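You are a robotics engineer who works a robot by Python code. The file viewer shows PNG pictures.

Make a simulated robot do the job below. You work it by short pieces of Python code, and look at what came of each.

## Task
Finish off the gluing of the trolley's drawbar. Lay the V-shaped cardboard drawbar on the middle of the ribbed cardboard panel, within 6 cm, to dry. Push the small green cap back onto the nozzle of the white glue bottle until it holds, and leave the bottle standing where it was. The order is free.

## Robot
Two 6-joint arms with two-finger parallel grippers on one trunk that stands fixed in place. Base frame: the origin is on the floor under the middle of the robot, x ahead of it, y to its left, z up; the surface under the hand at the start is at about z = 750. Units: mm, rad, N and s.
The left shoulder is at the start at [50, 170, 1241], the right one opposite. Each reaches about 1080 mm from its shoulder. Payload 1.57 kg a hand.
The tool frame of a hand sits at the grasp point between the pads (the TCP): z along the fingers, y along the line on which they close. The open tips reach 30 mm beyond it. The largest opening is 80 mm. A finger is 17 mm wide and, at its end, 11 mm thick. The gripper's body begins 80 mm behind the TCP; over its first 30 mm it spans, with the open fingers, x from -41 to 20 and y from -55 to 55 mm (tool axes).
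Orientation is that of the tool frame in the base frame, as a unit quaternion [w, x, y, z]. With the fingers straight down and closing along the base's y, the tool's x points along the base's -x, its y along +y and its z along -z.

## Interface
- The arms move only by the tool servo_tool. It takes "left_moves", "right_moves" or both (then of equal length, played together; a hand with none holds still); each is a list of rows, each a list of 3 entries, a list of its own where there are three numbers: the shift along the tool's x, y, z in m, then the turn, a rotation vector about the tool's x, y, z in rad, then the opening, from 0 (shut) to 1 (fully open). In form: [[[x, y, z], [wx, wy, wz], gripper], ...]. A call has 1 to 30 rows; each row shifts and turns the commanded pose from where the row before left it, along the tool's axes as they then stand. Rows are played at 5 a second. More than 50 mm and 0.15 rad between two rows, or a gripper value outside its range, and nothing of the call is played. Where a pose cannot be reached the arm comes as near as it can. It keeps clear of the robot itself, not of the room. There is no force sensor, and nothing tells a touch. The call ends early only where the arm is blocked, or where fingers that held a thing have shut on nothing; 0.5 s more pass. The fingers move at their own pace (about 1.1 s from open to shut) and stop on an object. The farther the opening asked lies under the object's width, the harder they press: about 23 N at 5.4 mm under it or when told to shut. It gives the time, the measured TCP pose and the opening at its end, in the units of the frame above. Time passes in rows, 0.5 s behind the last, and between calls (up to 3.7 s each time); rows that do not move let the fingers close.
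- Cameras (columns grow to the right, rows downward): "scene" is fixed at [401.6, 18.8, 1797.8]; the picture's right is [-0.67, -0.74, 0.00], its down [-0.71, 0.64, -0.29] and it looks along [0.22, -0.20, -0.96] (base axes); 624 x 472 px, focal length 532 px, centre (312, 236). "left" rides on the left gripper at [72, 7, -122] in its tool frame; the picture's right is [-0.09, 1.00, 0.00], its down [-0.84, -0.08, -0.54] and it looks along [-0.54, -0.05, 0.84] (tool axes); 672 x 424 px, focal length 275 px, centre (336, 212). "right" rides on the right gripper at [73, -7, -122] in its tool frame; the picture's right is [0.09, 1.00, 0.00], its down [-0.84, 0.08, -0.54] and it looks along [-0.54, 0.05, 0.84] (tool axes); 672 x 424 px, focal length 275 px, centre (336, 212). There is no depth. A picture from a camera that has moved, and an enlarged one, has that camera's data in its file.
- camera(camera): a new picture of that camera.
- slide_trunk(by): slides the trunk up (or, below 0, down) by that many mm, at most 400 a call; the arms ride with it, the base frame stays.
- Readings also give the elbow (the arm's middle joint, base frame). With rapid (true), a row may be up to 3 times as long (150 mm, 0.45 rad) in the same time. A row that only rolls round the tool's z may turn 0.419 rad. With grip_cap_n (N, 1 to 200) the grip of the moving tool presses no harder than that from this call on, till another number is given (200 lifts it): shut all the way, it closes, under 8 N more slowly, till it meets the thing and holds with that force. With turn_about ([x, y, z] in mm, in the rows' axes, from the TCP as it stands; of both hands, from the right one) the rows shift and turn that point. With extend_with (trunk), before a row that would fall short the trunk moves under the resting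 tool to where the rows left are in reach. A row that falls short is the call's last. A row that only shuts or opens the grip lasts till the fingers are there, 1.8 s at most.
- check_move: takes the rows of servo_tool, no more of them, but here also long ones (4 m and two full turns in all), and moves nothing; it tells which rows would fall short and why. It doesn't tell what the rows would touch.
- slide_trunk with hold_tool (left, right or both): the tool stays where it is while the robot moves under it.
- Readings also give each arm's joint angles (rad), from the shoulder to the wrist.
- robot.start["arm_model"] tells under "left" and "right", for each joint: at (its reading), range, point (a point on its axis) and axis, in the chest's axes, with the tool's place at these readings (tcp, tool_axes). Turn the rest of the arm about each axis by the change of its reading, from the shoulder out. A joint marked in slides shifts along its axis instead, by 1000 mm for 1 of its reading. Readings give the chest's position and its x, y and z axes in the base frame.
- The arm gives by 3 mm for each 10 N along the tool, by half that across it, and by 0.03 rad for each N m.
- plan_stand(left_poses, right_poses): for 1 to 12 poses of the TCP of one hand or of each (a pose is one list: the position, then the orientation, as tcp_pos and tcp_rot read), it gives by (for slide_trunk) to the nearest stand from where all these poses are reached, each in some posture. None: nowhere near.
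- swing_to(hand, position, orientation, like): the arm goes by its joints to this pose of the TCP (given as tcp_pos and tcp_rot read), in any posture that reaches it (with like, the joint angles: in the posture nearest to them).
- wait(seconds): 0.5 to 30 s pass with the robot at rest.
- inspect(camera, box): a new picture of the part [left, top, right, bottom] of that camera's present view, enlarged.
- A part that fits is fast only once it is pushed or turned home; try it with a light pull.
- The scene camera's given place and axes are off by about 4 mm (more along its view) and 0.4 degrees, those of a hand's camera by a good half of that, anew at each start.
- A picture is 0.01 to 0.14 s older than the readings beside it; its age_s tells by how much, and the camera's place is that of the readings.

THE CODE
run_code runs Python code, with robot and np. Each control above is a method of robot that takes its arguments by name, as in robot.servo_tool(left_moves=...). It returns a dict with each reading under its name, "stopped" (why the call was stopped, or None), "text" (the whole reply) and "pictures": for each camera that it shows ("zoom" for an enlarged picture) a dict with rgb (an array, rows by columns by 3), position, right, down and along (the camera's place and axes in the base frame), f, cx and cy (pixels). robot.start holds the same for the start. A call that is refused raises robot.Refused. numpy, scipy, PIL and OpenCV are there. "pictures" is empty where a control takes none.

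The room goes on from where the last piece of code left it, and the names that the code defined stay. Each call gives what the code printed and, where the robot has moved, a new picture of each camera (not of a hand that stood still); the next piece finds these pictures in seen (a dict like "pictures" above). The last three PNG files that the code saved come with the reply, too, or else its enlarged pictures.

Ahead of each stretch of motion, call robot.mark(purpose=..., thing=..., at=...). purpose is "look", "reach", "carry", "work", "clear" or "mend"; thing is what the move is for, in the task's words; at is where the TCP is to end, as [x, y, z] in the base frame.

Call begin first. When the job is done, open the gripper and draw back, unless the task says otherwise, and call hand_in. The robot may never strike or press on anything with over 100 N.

Request:
begin()

```text
The code runs in /workdir/runs/start0.
time: 0.0
left_tcp_pos: [793.3, 169.7, 1019.1]
left_tcp_rot: [0.001, 0.001, 1.0, 0.0]
left_width: 80.0
left_joint angles: [0.0, 0.0, 0.155, 0.187, 0.0, -1.571, 0.0]
left_elbow: [693.1, 170.5, 1242.5]
right_tcp_pos: [445.9, -604.1, 1019.3]
right_tcp_rot: [0.001, -0.001, 1.0, 0.0]
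right_width: 80.0
right_joint angles: [0.831, 0.0, 0.093, 0.093, 0.002, -1.569, -0.833]
right_elbow: [375.8, -529.8, 1243.5]
trunk travel left (down, up): [-746.0, 224.0]
chest position: [1.4, -0.2, 1240.4]
chest axes: [[1.0, 0.0002, -0.0005], [-0.0002, 1.0, 0.0006], [0.0005, -0.0006, 1.0]]
at 0 s; pictures: scene, right, left
```

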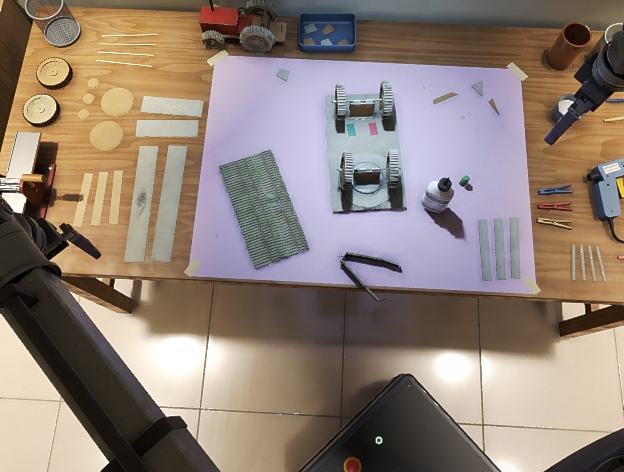

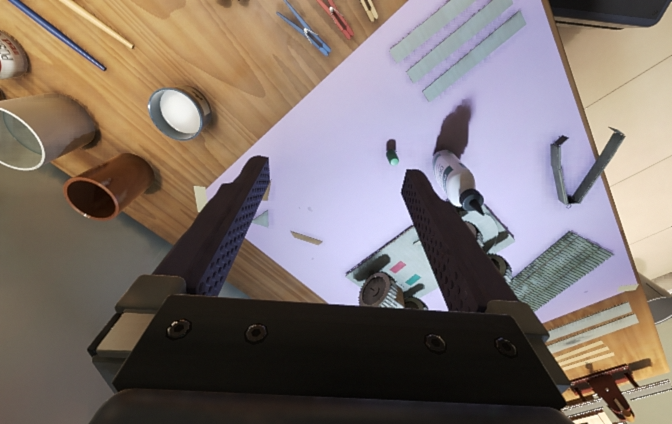

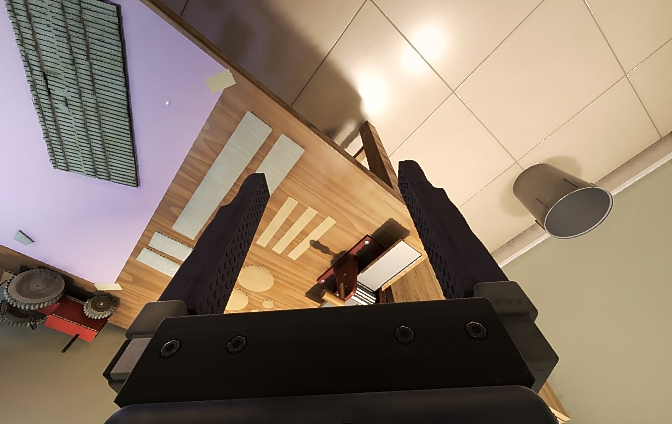

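```python
import numpy as np, json
from PIL import Image
print(robot.start.keys())
print(robot.start['arm_model'])
for k,p in robot.start['pictures'].items():
    print(k,{a:b for a,b in p.items() if a!='rgb'})
z1=robot.inspect(camera='scene',box=[325,235,425,310])
z2=robot.inspect(camera='scene',box=[405,160,505,235])
z3=robot.inspect(camera='scene',box=[190,135,370,275])
print(z1['text'])
print({a:b for a,b in z1['pictures']['zoom'].items() if a!='rgb'})
```

```text
dict_keys(['stopped', 'text', 'time', 'left_tcp_pos', 'left_tcp_rot', 'left_width', 'left_joint angles', 'left_elbow', 'right_tcp_pos', 'right_tcp_rot', 'right_width', 'right_joint angles', 'right_elbow', 'trunk travel left (down, up)', 'chest position', 'chest axes', 'pictures', 'arm_model'])
{'left': {'at': [0.0, 0.0, 0.15516, 0.18745, 0.0, -1.5708, 0.0], 'range': [[-1.8675, 1.8675], [0.0, 0.0], [0.0, 0.24435], [0.0, 0.24435], [-2.86234, 2.86234], [-2.00713, 2.00713], [-3.00197, 3.00197]], 'point': [[49.5, 170.7, -109.4], [49.4, 170.7, 0.6], [484.5, 170.7, 0.8], [692.0, 170.7, 0.9], [692.0, 170.7, 0.9], [792.0, 170.7, 1.0], [792.0, 170.7, -64.0]], 'axis': [[-0.0005, 0.0006, 1.0], [0.0, 0.0, 0.0], [1.0, 0.0, 0.0005], [1.0, 0.0, 0.0005], [-1.0, 0.0, -0.0005], [0.0, -1.0, 0.0006], [-0.0004, 0.0006, 1.0]], 'slides': [False, False, True, True, False, False, False], 'tcp': [792.1, 170.6, -219.0], 'tool_axes': [[-1.0, 0.0, -0.0004], [0.0, 1.0, -0.0006], [0.0004, -0.0006, -1.0]]}, 'right': {'at': [0.83113, 0.0, 0.09338, 0.09338, 0.0014, -1.56923, -0.83217], 'range': [[-1.8675, 1.8675], [0.0, 0.0], [0.0, 0.24435], [0.0, 0.24435], [-2.86234, 2.86234], [-2.00713, 2.00713], [-3.00197, 3.00197]], 'point': [[49.5, -169.3, -109.2], [49.4, -169.3, 0.8], [301.0, -445.0, 1.1], [377.4, -528.7, 1.2], [377.4, -528.7, 1.2], [444.8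, -602.6, 1.3], [445.0, -602.6, -63.7]], 'axis': [[0.0005, -0.0006, -1.0], [0.0, 0.0, 0.0], [0.674, -0.7387, 0.0008], [0.674, -0.7387, 0.0008], [0.674, -0.7387, 0.0008], [-0.7387, -0.674, -0.0014], [0.0026, -0.0007, -1.0]], 'slides': [False, False, True, True, False, False, False], 'tcp': [445.4, -602.8, -218.7], 'tool_axes': [[-1.0, -0.001, -0.0026], [-0.001, 1.0, -0.0007], [0.0026, -0.0007, -1.0]]}}
scene {'position': array([ 401.6,   18.8, 1797.8]), 'right': array([-0.6737, -0.739 ,  0.    ]), 'down': array([-0.7064,  0.644 , -0.2937]), 'along': array([ 0.217 , -0.1979, -0.9559]), 'f': 532.3, 'cx': 312.0, 'cy': 236.0, 'age_s': 0.025}
right {'position': array([ 373.8, -610.6, 1139.6]), 'right': array([-9.270e-02,  9.957e-01, -3.000e-04]), 'down': array([0.836 , 0.0779, 0.5431]), 'along': array([ 0.5408,  0.0501, -0.8397]), 'f': 275.1, 'cx': 336.0, 'cy': 212.0, 'age_s': 0.026}
left {'position': array([ 720.1,  176.7, 1140.4]), 'right': array([ 9.360e-02,  9.956e-01, -3.000e-04]), 'down': array([ 0.837 , -0.0785,  0.5416]), 'along': array([ 0.5392, -0.051 , -0.8406]), 'f': 275.1, 'cx': 336.0, 'cy': 212.0, 'age_s': 0.032}
6.24 times; it has an f, cx and cy of its own
{'position': array([ 401.6,   18.8, 1797.8]), 'right': array([-0.6737, -0.739 ,  0.    ]), 'down': array([-0.7064,  0.644 , -0.2937]), 'along': array([ 0.217 , -0.1979, -0.9559]), 'f': 3321.8, 'cx': -81.1, 'cy': 8.2, 'age_s': 0.025}
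at 0 s; pictures: 002_zoom.png, 003_zoom.png, 004_zoom.png
```

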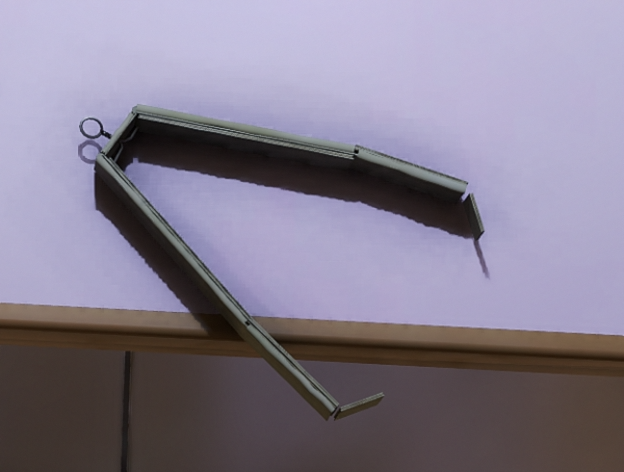

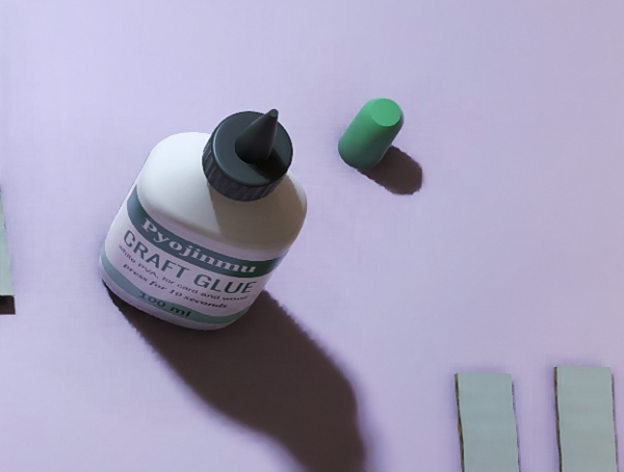

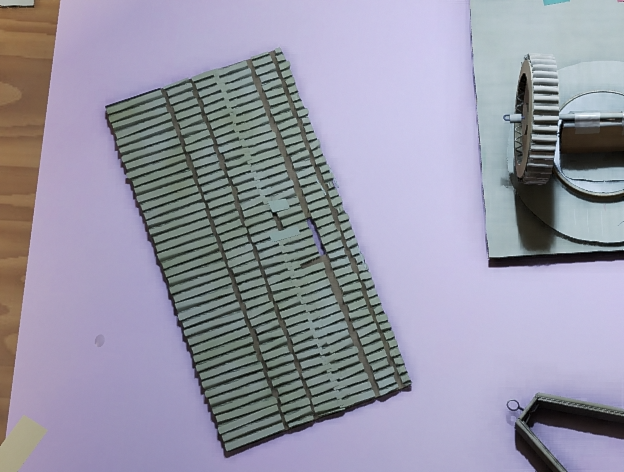

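```python
S1,S2,S3=[z['pictures']['zoom'] for z in (z1,z2,z3)]
R1=robot.inspect(camera='right',box=[530,115,650,215])['pictures']['zoom']
R2=robot.inspect(camera='right',box=[370,125,505,225])['pictures']['zoom']
R3=robot.inspect(camera='right',box=[490,215,630,320])['pictures']['zoom']
for p in (R1,R2,R3): print(p['rgb'].shape,p['f'],p['cx'],p['cy'])
```

```text
(424, 672, 3) 1166.3 -741.0 411.3
(424, 672, 3) 1166.3 -94.4 368.9
(424, 672, 3) 1110.8 -568.5 -12.1
at 0 s; pictures: 005_zoom.png, 006_zoom.png, 007_zoom.png
```

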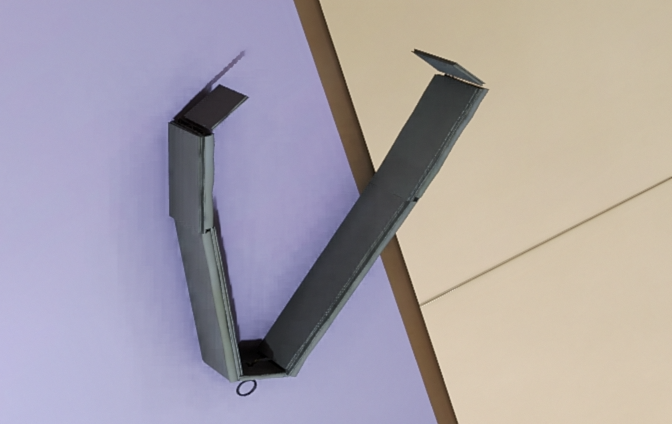

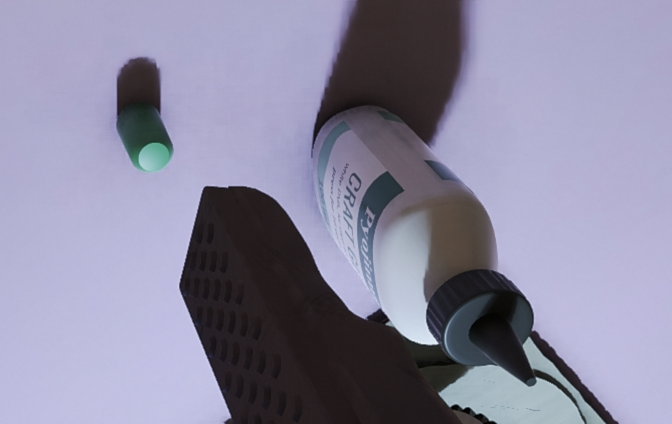

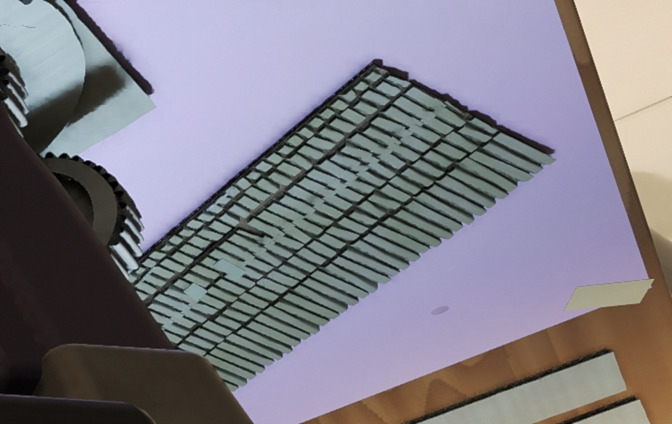

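```python
np.set_printoptions(precision=1,suppress=True)
def ray(p,uv):
    d=np.array(p['along'])+np.array(p['right'])*(uv[0]-p['cx'])/p['f']+np.array(p['down'])*(uv[1]-p['cy'])/p['f']
    return np.array(p['position'],float),d/np.linalg.norm(d)
def onz(p,uv,z):
    o,d=ray(p,uv); return o+d*(z-o[2])/d[2]
def tri(*obs):
    A=np.zeros((3,3));b=np.zeros(3);rs=[]
    for p,uv in obs:
        o,d=ray(p,uv);M=np.eye(3)-np.outer(d,d);A+=M;b+=M@o;rs.append((o,M))
    x=np.linalg.solve(A,b)
    return x,[round(float(np.linalg.norm(M@(x-o))),1) for o,M in rs]
def proj(p,X):
    v=np.array(X,float)-p['position'];z=v@p['along']
    return np.array([p['cx']+p['f']*(v@p['right'])/z,p['cy']+p['f']*(v@p['down'])/z])
print('cap top',tri((S2,(386,112)),(R2,(153.5,157))))
print('nozzle tip',tri((S2,(274,112)),(R2,(531,382))))
print('ring',tri((S1,(91,128)),(R1,(246,387))))
print('legA joint',tri((S1,(357,151)),(R1,(207,231))))
print('legB joint',tri((S1,(249,322)),(R1,(415,200))))
print('legA end',tri((S1,(466,187)),(R1,(208,135))))
print('legB end',tri((S1,(335,411)),(R1,(485,89))))
print('A apex',tri((S1,(136,108)),(R1,(234,379))))
print('B apex',tri((S1,(100,157)),(R1,(293,375))))
print('drop',tri((S3,(99,341)),(R3,(440,310))))
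print('panel c',tri((S3,(410,387)),(R3,(377,64))))
print('panel c',tri((S3,(226,452)),(R3,(554,158))))
for uv in [(105,107),(281,48),(410,387),(226,452)]: print(onz(S3,uv,755))
L1=robot.inspect(camera='left',box=[0,0,260,200])['pictures']['zoom']
```

```text
cap top (array([ 512.5, -515.1,  780.2]), [2.6, 2.6])
nozzle tip (array([ 522.8, -433.8,  888. ]), [1.9, 1.9])
ring (array([ 571.7, -210.9,  757.8]), [1.6, 1.6])
legA joint (array([ 507.9, -267.1,  765.3]), [2.1, 2.1])
legB joint (array([ 490.7, -202.5,  765.3]), [1.7, 1.7])
legA end (array([ 475.6, -284.5,  764.6]), [1.7, 1.7])
legB end (array([ 452.4, -202.9,  764.2]), [1.9, 1.9])
A apex (array([ 565.4, -224.5,  764.7]), [1.3, 1.3])
B apex (array([ 561.2, -204.6,  765.7]), [1.3, 1.3])
drop (array([771.9, -53.4, 750.2]), [0.7, 0.7])
panel c (array([ 623. , -174.1,  751.6]), [1.6, 1.6])
panel c (array([666.3, -65.2, 753.2]), [1.0, 1.0])
[ 886.9 -153.9  755. ]
[ 842.9 -263.3  755. ]
[ 620.7 -172.9  755. ]
[664.8 -64.7 755. ]
at 0 s; pictures: 008_zoom.png
```

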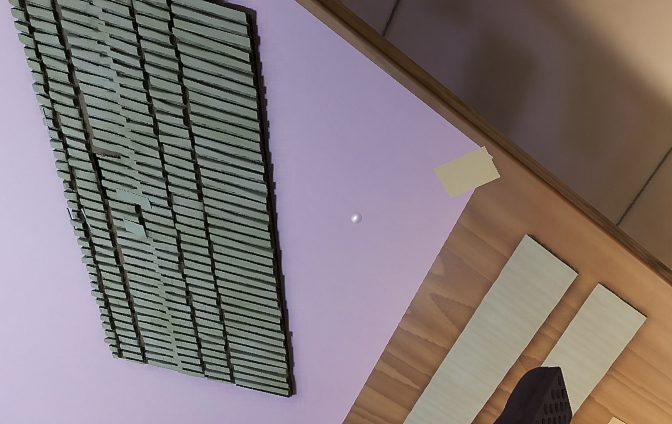

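```python
SC=robot.start['pictures']['scene'];RC0=robot.start['pictures']['right'];LC0=robot.start['pictures']['left']
for uv in [(100,275),(190,279),(340,287),(540,299),(620,303)]: print('edge',onz(SC,uv,750))
for dz in (0.02,0.05,0.1,0.25):
    print(dz,robot.check_move(right_moves=[[[0,0,dz],[0,0,0],1]])['text'])
print(robot.plan_stand(right_poses=[[512,-515,780,0,0,1,0]])['text'])
print(robot.plan_stand(right_poses=[[510,-235,775,0,0,1,0],[754,-163,780,0,0,1,0]])['text'])
print(robot.plan_stand(left_poses=[[510,-235,775,0,0,1,0],[754,-163,780,0,0,1,0]])['text'])
```

```text
edge [866.4 172.7 750. ]
edge [737.8  43.9 750. ]
edge [ 522.9 -167.6  750. ]
edge [ 237.5 -444.7  750. ]
edge [ 125.4 -555.8  750. ]
0.02 right hand would fall short: row 1 (row 1: the arm can't take that pose from this posture; short by 20.0 mm and 0.0 rad; no clear posture reaches the last pose from here; with extend_with the robot looks for a place from which the rows are in reach)
0.05 right hand would fall short: row 1 (row 1: the arm can't take that pose from this posture; short by 49.0 mm and 0.0 rad; the last pose is in reach with the trunk moved by -50.0 mm; with extend_with the robot looks for a place from which the rows are in reach)
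0.1 right hand would fall short: row 1 (row 1: the arm can't take that pose from this posture; short by 99.0 mm and 0.0 rad; the last pose is in reach with the trunk moved by -100.0 mm; with extend_with the robot looks for a place from which the rows are in reach)
0.25 right hand would fall short: row 1 (row 1: the arm can't take that pose from this posture; short by 249.0 mm and 0.0 rad; the last pose is in reach with the trunk moved by -250.0 mm; with extend_with the robot looks for a place from which the rows are in reach)
by: None
by: None
by: None
at 0 s; pictures: scene
```

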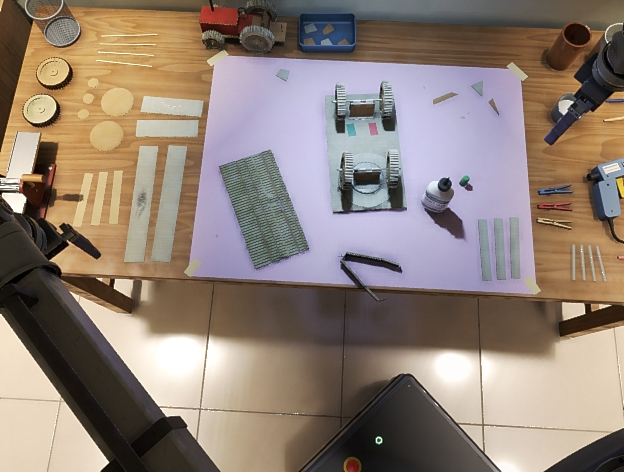

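```python
from scipy.spatial.transform import Rotation as Rot
def Rq(q): return Rot.from_quat([q[1],q[2],q[3],q[0]])
DOWN=Rot.from_matrix(np.diag([-1.,1,-1]))
def Ryaw(deg): return Rot.from_euler('z',deg,degrees=True)*DOWN
state=dict(robot.start)
def rows_to(xy,yaw,g0,g1,n=None,st=None):
    st=st or state
    p0=np.array(st['right_tcp_pos'],float);R0=Rq(st['right_tcp_rot'])
    p1=np.array([xy[0],xy[1],p0[2]]);R1_=R0 if yaw is None else Ryaw(yaw)
    rv=(R0.inv()*R1_).as_rotvec()
    if n is None: n=int(max(2,np.ceil(1.58*np.linalg.norm(p1-p0)/42),np.ceil(1.58*np.linalg.norm(rv)/0.145)))
    rows=[];pp=p0;Rp=R0
    for i in range(1,n+1):
        s=(1-np.cos(np.pi*i/n))/2
        p=p0+(p1-p0)*s;R=R0*Rot.from_rotvec(rv*s)
        rows.append([(Rp.inv().apply(p-pp)/1000).tolist(),(Rp.inv()*R).as_rotvec().tolist(),float(g0+(g1-g0)*s)])
        pp=p;Rp=R
    return rows
def upd(r):
    global state
    state=r;print(r['text']);return r
for nm,uv,z in [('trolley corner',(333,212),752),('trolley corner',(406,208),752),('wheel',(347,170),830),('wheel',(394,168),830),('brown cup',(575,35),840),('tin',(568,108),780)]: print(nm,onz(SC,uv,z))
rows=rows_to([512,-515],84,1,0.5)
print(len(rows),robot.check_move(right_moves=rows)['text'])
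print(onz(R2,(153.5,157),780),onz(S2,(386,112),780))
```

```text
trolley corner [ 648.2 -265.3  752. ]
trolley corner [ 551.9 -384.1  752. ]
wheel [ 675.6 -324.7  830. ]
wheel [ 616.  -396.4  830. ]
brown cup [ 572.6 -895.   840. ]
tin [ 473.9 -795.4  780. ]
16 every row is in reach
[ 515.3 -515.7  780. ] [ 510.1 -513.9  780. ]
at 0 s; pictures: scene
```

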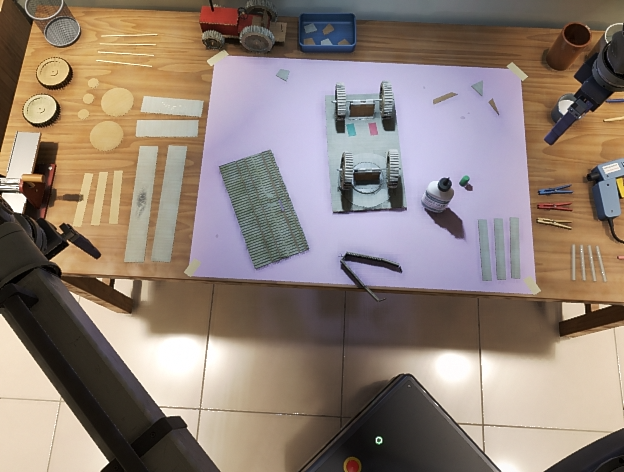

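```python
robot.mark(purpose='reach',thing='small green cap',at=[514,-515,788])
r=upd(robot.servo_tool(right_moves=rows_to([514,-515],84,1,0.5)))
A0=robot.camera(camera='right')['pictures']['right']
def zoom_at(cam,P,X,w=112):
    u,v=proj(P,X);H,W=P['rgb'].shape[:2];h=w*H/W
    return robot.inspect(camera=cam,box=[int(round(u-w/2)),int(round(v-h/2)),int(round(u+w/2)),int(round(v+h/2))])['pictures']['zoom']
A1=zoom_at('right',A0,[514,-515,770]);A2=zoom_at('right',A0,[524,-434,865])
print({a:b for a,b in A0.items() if a!='rgb'})
```

```text
time: 4.3
left_tcp_pos: [793.1, 169.9, 1019.1]
left_tcp_rot: [0.0, 0.001, 1.0, 0.001]
left_width: 80.0
left_joint angles: [0.0, 0.0, 0.155, 0.187, 0.0, -1.571, 0.0]
left_elbow: [693.0, 171.4, 1241.0]
right_tcp_pos: [514.6, -515.4, 1019.8]
right_tcp_rot: [-0.001, -0.669, 0.743, 0.001]
right_width: 40.0
right_joint angles: [0.639, 0.0, 0.089, 0.089, -0.002, -1.574, -2.105]
right_elbow: [435.7, -454.7, 1237.8]
right joints allow a turn about the tool's z of: [5.061, -0.873]
trunk travel left (down, up): [-746.0, 224.0]
chest position: [1.5, -0.1, 1240.4]
chest axes: [[1.0, 0.0, -0.0005], [0.0, 1.0, 0.0005], [0.0005, -0.0005, 1.0]]
{'position': array([ 515.9, -588.5, 1140.4]), 'right': array([-1.,  0.,  0.]), 'down': array([0. , 0.8, 0.5]), 'along': array([ 0. ,  0.5, -0.8]), 'f': 275.1, 'cx': 336.0, 'cy': 212.0, 'age_s': 0.043}
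at 4 s; pictures: scene, right, 021_zoom.png, 022_zoom.png
```

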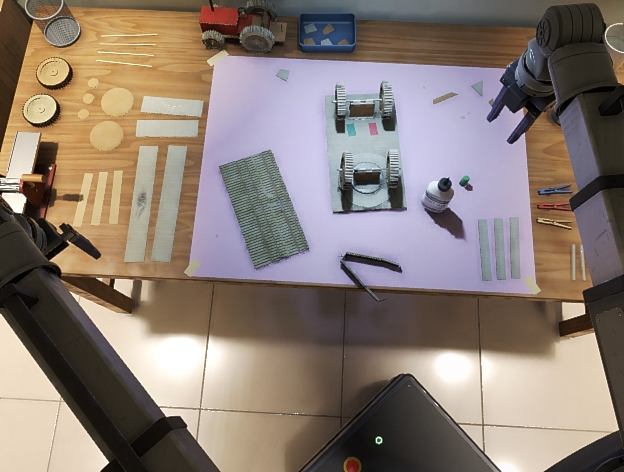

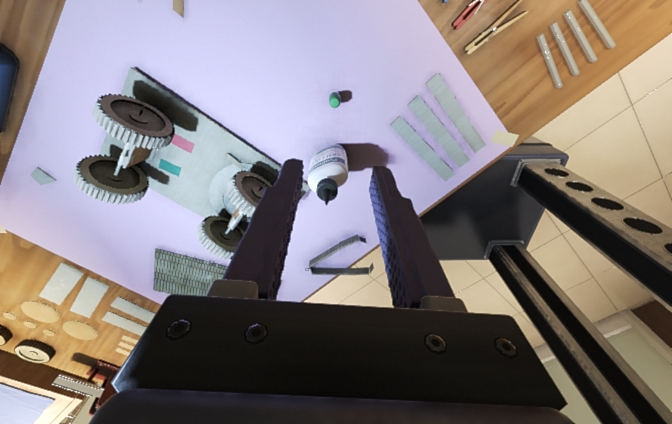

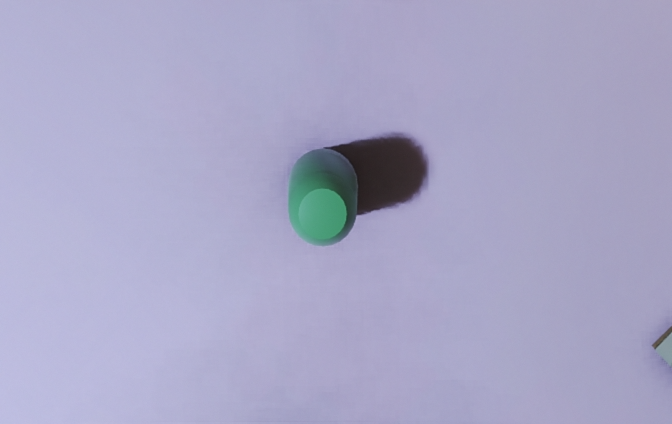

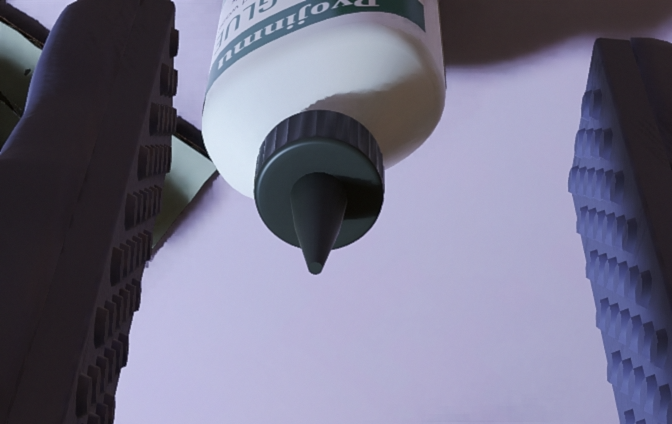

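```python
print('cap top',tri((A1,(322.5,212.5)),(R2,(153.5,157))),tri((A1,(322.5,212.5)),(R2,(153.5,157)),(S2,(386,112))))
print('tip',tri((A2,(315,268)),(R2,(531,382))),tri((A2,(315,268)),(R2,(531,382)),(S2,(274,112))))
print('collar',tri((A2,(319.5,196)),(R2,(487,330))),tri((A2,(319.5,196)),(R2,(487,330)),(S2,(252,149))))
print(onz(A1,(322.5,212.5),780),onz(A1,(324,182),750))
```

```text
cap top (array([ 516.6, -515.8,  776.8]), [0.9, 0.9]) (array([ 514.4, -515.9,  777.6]), [2.5, 1.8, 4.0])
tip (array([ 527. , -432.3,  884.3]), [0.7, 0.7]) (array([ 524.5, -433.9,  886.7]), [2.5, 1.1, 3.3])
collar (array([ 526.7, -433.1,  858.4]), [0.6, 0.6]) (array([ 524.4, -433.8,  859.5]), [2.4, 1.5, 3.6])
[ 516.7 -517.3  780. ] [ 516.4 -517.8  750. ]
at 4 s; pictures: none, as the robot has not moved
```

```python
robot.mark(purpose='reach',thing='small green cap',at=[515,-516,788])
r=upd(robot.slide_trunk(by=-190))
B0=robot.camera(camera='right')['pictures']['right']
B1=zoom_at('right',B0,[515,-516,785],w=168)
B2=zoom_at('scene',SC,[515,-500,815],w=104)
```

```text
time: 7.1
left_tcp_pos: [793.4, 169.3, 829.9]
left_tcp_rot: [0.0, 0.001, 1.0, 0.001]
left_width: 80.0
left_joint angles: [0.0, 0.0, 0.155, 0.187, 0.0, -1.571, 0.0]
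left_elbow: [693.0, 170.7, 1050.8]
right_tcp_pos: [514.6, -514.8, 828.8]
right_tcp_rot: [-0.001, -0.669, 0.743, 0.001]
right_width: 40.0
right_joint angles: [0.637, 0.0, 0.089, 0.089, -0.002, -1.574, -2.105]
right_elbow: [434.3, -457.8, 1047.9]
trunk travel left (down, up): [-556.0, 414.0]
chest position: [0.3, -0.1, 1049.4]
chest axes: [[1.0, 0.0, -0.0006], [0.0, 1.0, 0.0005], [0.0006, -0.0005, 1.0]]
at 7 s; pictures: scene, right, left, 026_zoom.png, 027_zoom.png
```

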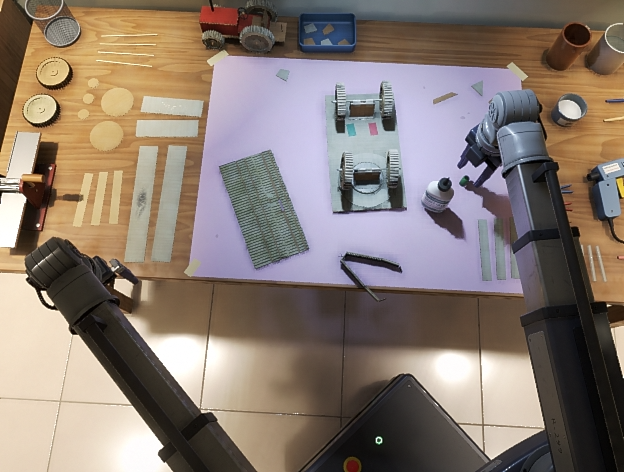

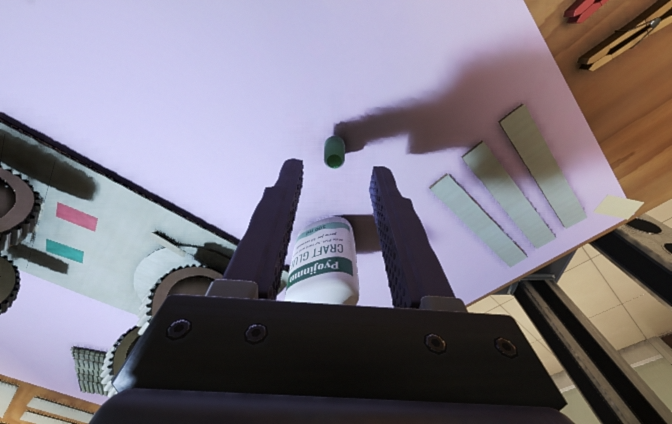

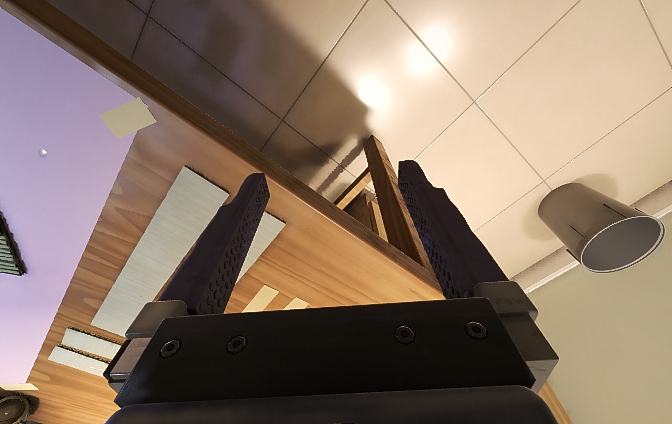

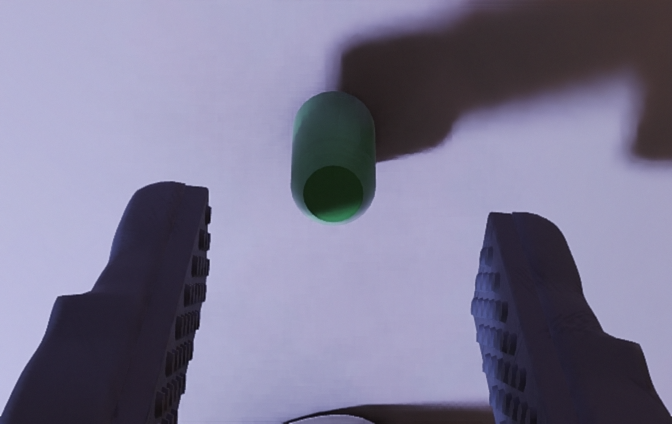

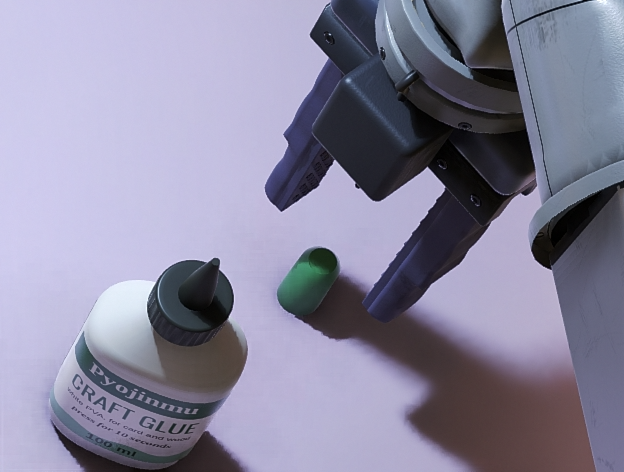

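```python
def totool(X,st=None):
    st=st or state
    return Rq(st['right_tcp_rot']).inv().apply(np.array(X)-np.array(st['right_tcp_pos']))
def fromtool(x,st=None):
    st=st or state
    return Rq(st['right_tcp_rot']).apply(x)+np.array(st['right_tcp_pos'])
stB=state
c,e=tri((B1,(333,193.5)),(A1,(322.5,212.5)),(R2,(153.5,157)));print(c,e,totool(c))
for z in (776,778,780): print(z,onz(B1,(333,193.5),z),totool(onz(B1,(333,193.5),z)))
print('base',onz(B1,(334,127),750))
for t in [(8.5,20,30),(8.5,-20,30),(-8.5,20,30),(-8.5,-20,30),(0,20,30),(0,-20,30)]:
    print(t,proj(B1,fromtool(t)),proj(B2,fromtool(t)))
zt=state['right_tcp_pos'][2]-30
print(totool(onz(B1,(208,187),zt)),totool(onz(B1,(490,212),zt)))
print(totool(onz(B2,(281,211),zt)),totool(onz(B2,(367,311),zt)), totool(onz(B2,(322,260),778)))
Image.fromarray(np.clip((B1['rgb']/255.)**0.5*255,0,255).astype(np.uint8)).resize((1344,848),Image.LANCZOS).save('b1.png')
```

```text
[ 516.  -516.2  778. ] [0.8, 1.0, 0.9] [ 1.2 -1.7 50.8]
776 [ 515.3 -515.6  776. ] [ 0.7 -0.9 52.8]
778 [ 515.3 -516.4  778. ] [ 1.6 -1.  50.8]
780 [ 515.3 -517.3  780. ] [ 2.4 -1.1 48.8]
base [ 515.  -518.1  750. ]
(8.5, 20, 30) [477.8 216.4] [388.6 258.3]
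(8.5, -20, 30) [207.8 193.1] [310.8 171.7]
(-8.5, 20, 30) [460.3 316.6] [351.  285.7]
(-8.5, -20, 30) [204.6 295.9] [273.3 198.7]
(0, 20, 30) [468.8 267.9] [369.8 272. ]
(0, -20, 30) [206.1 245.9] [292.1 185.2]
[  9.5 -20.   29.9] [ 9.3 21.7 30.1]
[ -9.4 -14.9  30. ] [-10.2  30.2  30.1] [ 0.5  3.7 50.8]
at 7 s; pictures: b1.png
```

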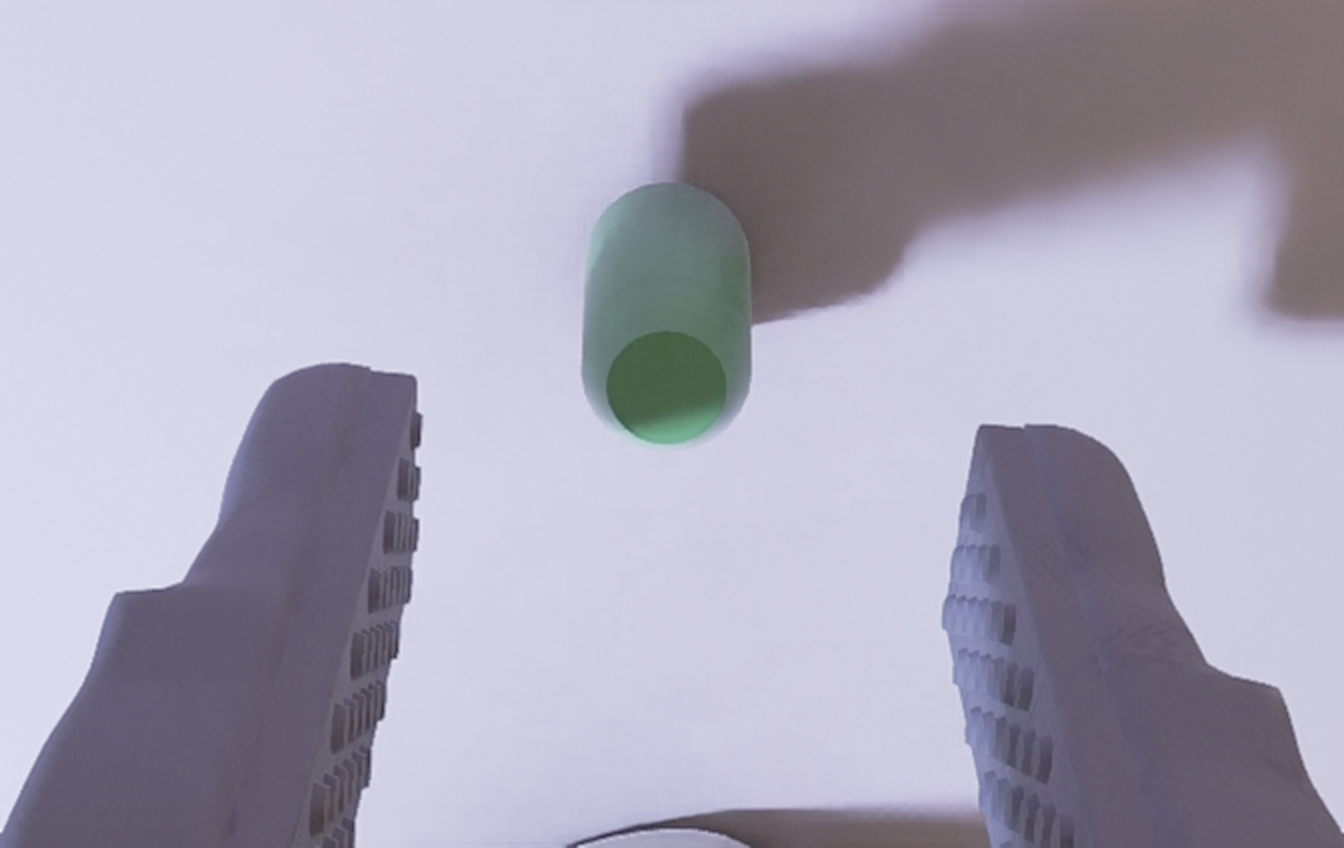

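```python
robot.mark(purpose='reach',thing='small green cap',at=[516.5,-515.5,787])
r=upd(robot.slide_trunk(by=-42))
r=upd(robot.servo_tool(right_moves=[[[0.0004,-0.001,0],[0,0,0],0.42],[[0.0003,-0.001,0],[0,0,0],0.3],[[0,0,0],[0,0,0],0]]))
C0=robot.camera(camera='right')['pictures']['right']
C1=zoom_at('right',C0,fromtool([0,0,25]),w=112);stC=state
C2=zoom_at('scene',SC,[515,-500,815],w=104)
```

```text
time: 8.3
left_tcp_pos: [792.4, 170.3, 788.7]
left_tcp_rot: [0.0, 0.001, 1.0, 0.001]
left_width: 80.0
left_joint angles: [0.0, 0.0, 0.155, 0.187, 0.0, -1.571, 0.0]
left_elbow: [695.7, 171.5, 1011.4]
right_tcp_pos: [514.7, -515.0, 788.9]
right_tcp_rot: [-0.001, -0.669, 0.743, 0.001]
right_width: 40.0
right_joint angles: [0.637, 0.0, 0.089, 0.089, -0.002, -1.574, -2.105]
right_elbow: [434.5, -456.2, 1007.1]
trunk travel left (down, up): [-514.0, 456.0]
chest position: [1.3, -0.8, 1010.3]
chest axes: [[1.0, 0.0, -0.0005], [0.0, 1.0, 0.0005], [0.0005, -0.0005, 1.0]]
time: 9.4
left_tcp_pos: [792.9, 169.3, 787.9]
left_tcp_rot: [0.0, 0.001, 1.0, 0.001]
left_width: 80.0
left_joint angles: [0.0, 0.0, 0.155, 0.187, 0.0, -1.571, 0.0]
left_elbow: [695.7, 171.5, 1011.4]
right_tcp_pos: [517.5, -516.3, 787.9]
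right_tcp_rot: [0.0, -0.669, 0.743, 0.001]
right_width: 15.9
right_joint angles: [0.637, 0.0, 0.091, 0.091, -0.002, -1.573, -2.105]
right_elbow: [435.4, -456.4, 1008.3]
right joints allow a turn about the tool's z of: [5.061, -0.873]
trunk travel left (down, up): [-514.0, 456.0]
chest position: [1.4, -0.8, 1009.8]
chest axes: [[1.0, 0.0, -0.0006], [0.0, 1.0, 0.0005], [0.0006, -0.0005, 1.0]]
at 9 s; pictures: scene, right, left, 032_zoom.png, 033_zoom.png
```

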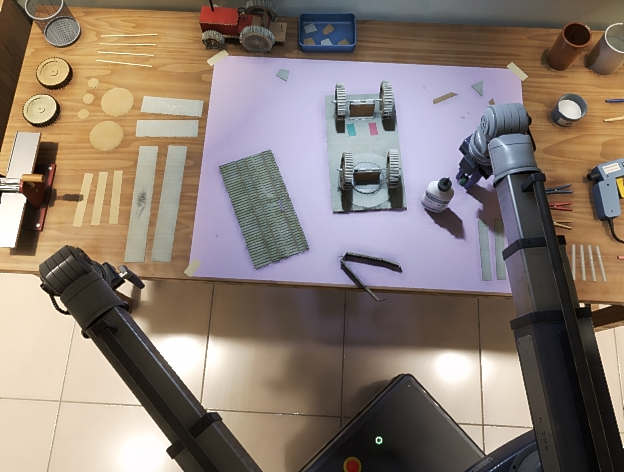

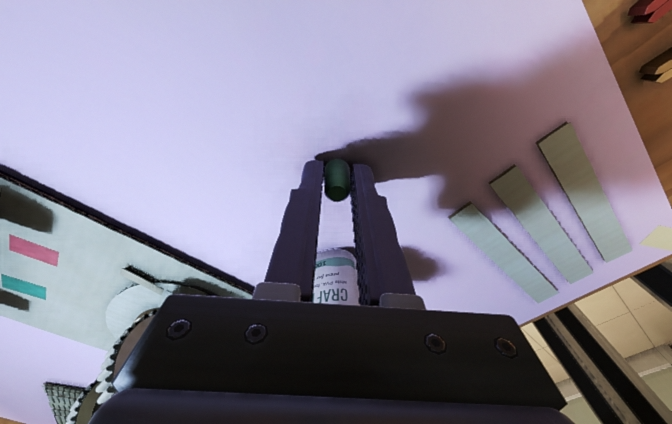

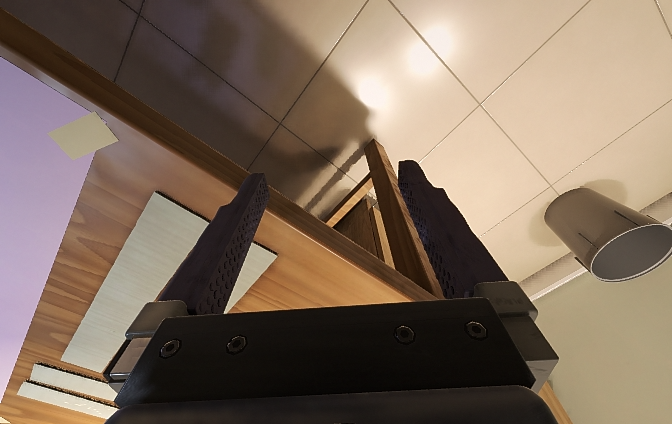

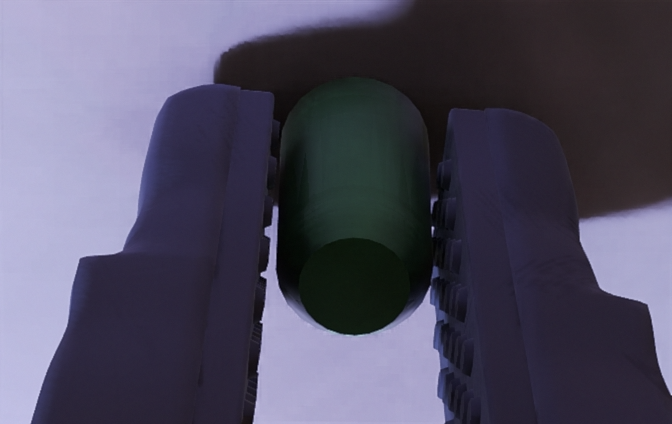

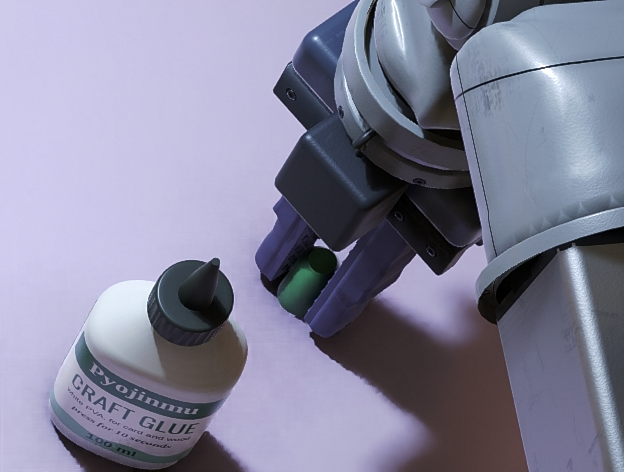

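```python
robot.mark(purpose='carry',thing='small green cap',at=[527.3,-434,941])
r=upd(robot.slide_trunk(by=153))
D0=robot.camera(camera='right')['pictures']['right'];stD=state
D1=zoom_at('right',D0,[526,-433,872],w=112)
D2=zoom_at('scene',SC,[520,-475,900],w=104)
D3=zoom_at('right',D0,fromtool([0,0,25]),w=112)
```

```text
time: 11.7
left_tcp_pos: [792.7, 170.4, 916.6]
left_tcp_rot: [0.0, 0.001, 1.0, 0.001]
left_width: 80.0
left_joint angles: [0.0, 0.0, 0.155, 0.187, 0.0, -1.571, 0.0]
left_elbow: [691.5, 169.6, 1139.3]
right_tcp_pos: [516.7, -516.3, 915.7]
right_tcp_rot: [-0.001, -0.669, 0.743, 0.001]
right_width: 0.2
right_joint angles: [0.637, 0.0, 0.089, 0.089, -0.002, -1.571, -2.105]
right_elbow: [435.0, -455.0, 1137.1]
trunk travel left (down, up): [-645.0, 325.0]
chest position: [1.7, -0.2, 1137.2]
chest axes: [[1.0, 0.0, -0.0011], [0.0, 1.0, 0.0007], [0.0011, -0.0007, 1.0]]
stopped: the held thing left the tool; the commanded pose is now the measured one
at 12 s; pictures: scene, right, left, 037_zoom.png, 038_zoom.png, 039_zoom.png
```

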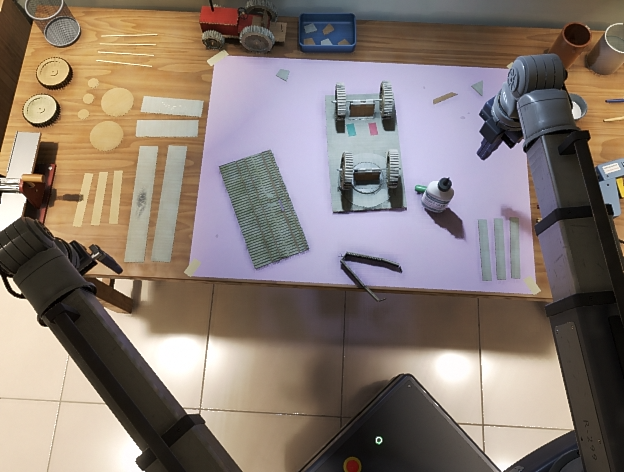

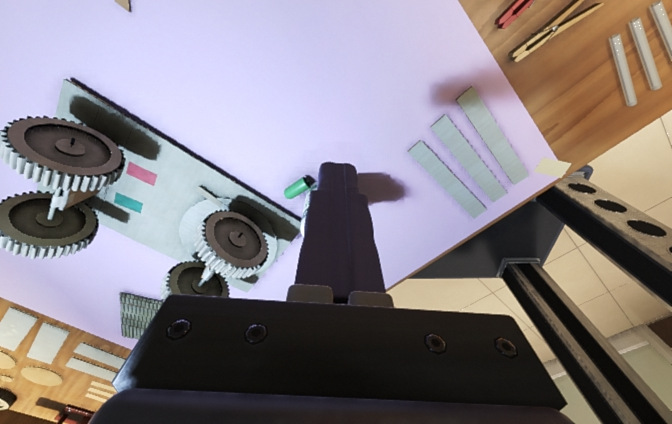

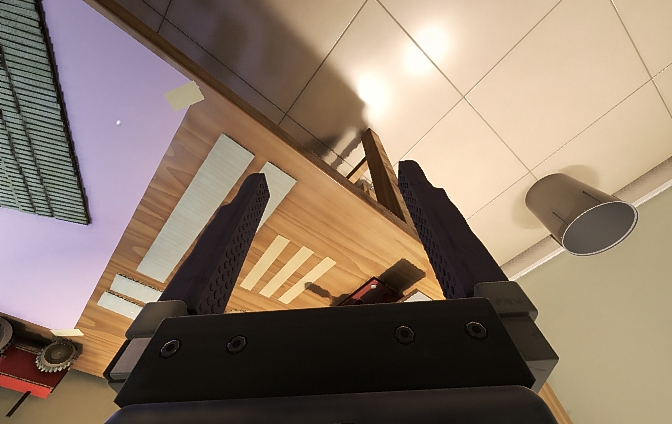

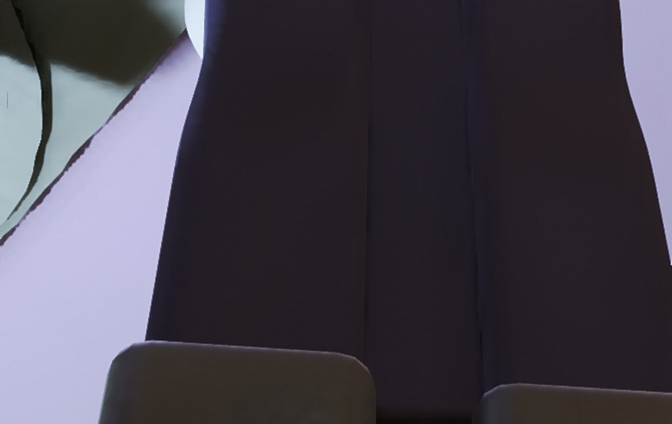

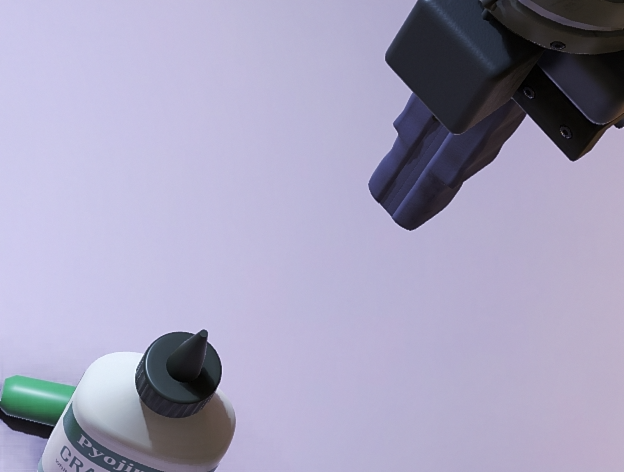

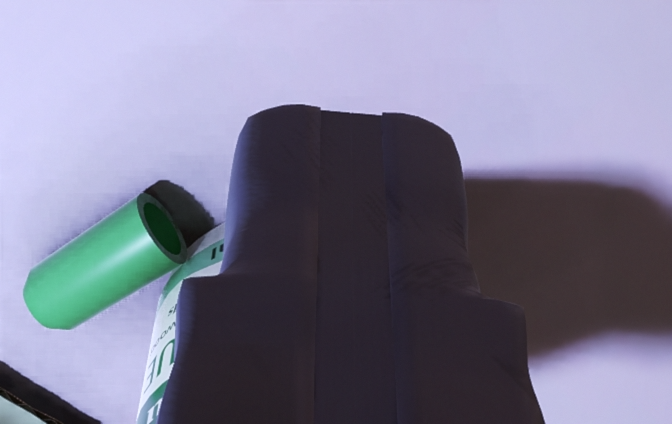

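```python
E1=robot.inspect(camera='scene',box=[375,150,479,229])['pictures']['zoom']
E2=robot.inspect(camera='right',box=[180,150,350,290])['pictures']['zoom']
E3=robot.inspect(camera='right',box=[250,155,362,226])['pictures']['zoom']
for n,p in (('e1',E1),('e2',E2),('e3',E3)):
    im=Image.fromarray(np.clip((p['rgb']/255.)**0.7*255,0,255).astype(np.uint8));im.resize((im.width*2,im.height*2),Image.LANCZOS).save(n+'.png')
```

```text
at 12 s; pictures: e1.png, e2.png, e3.png
```

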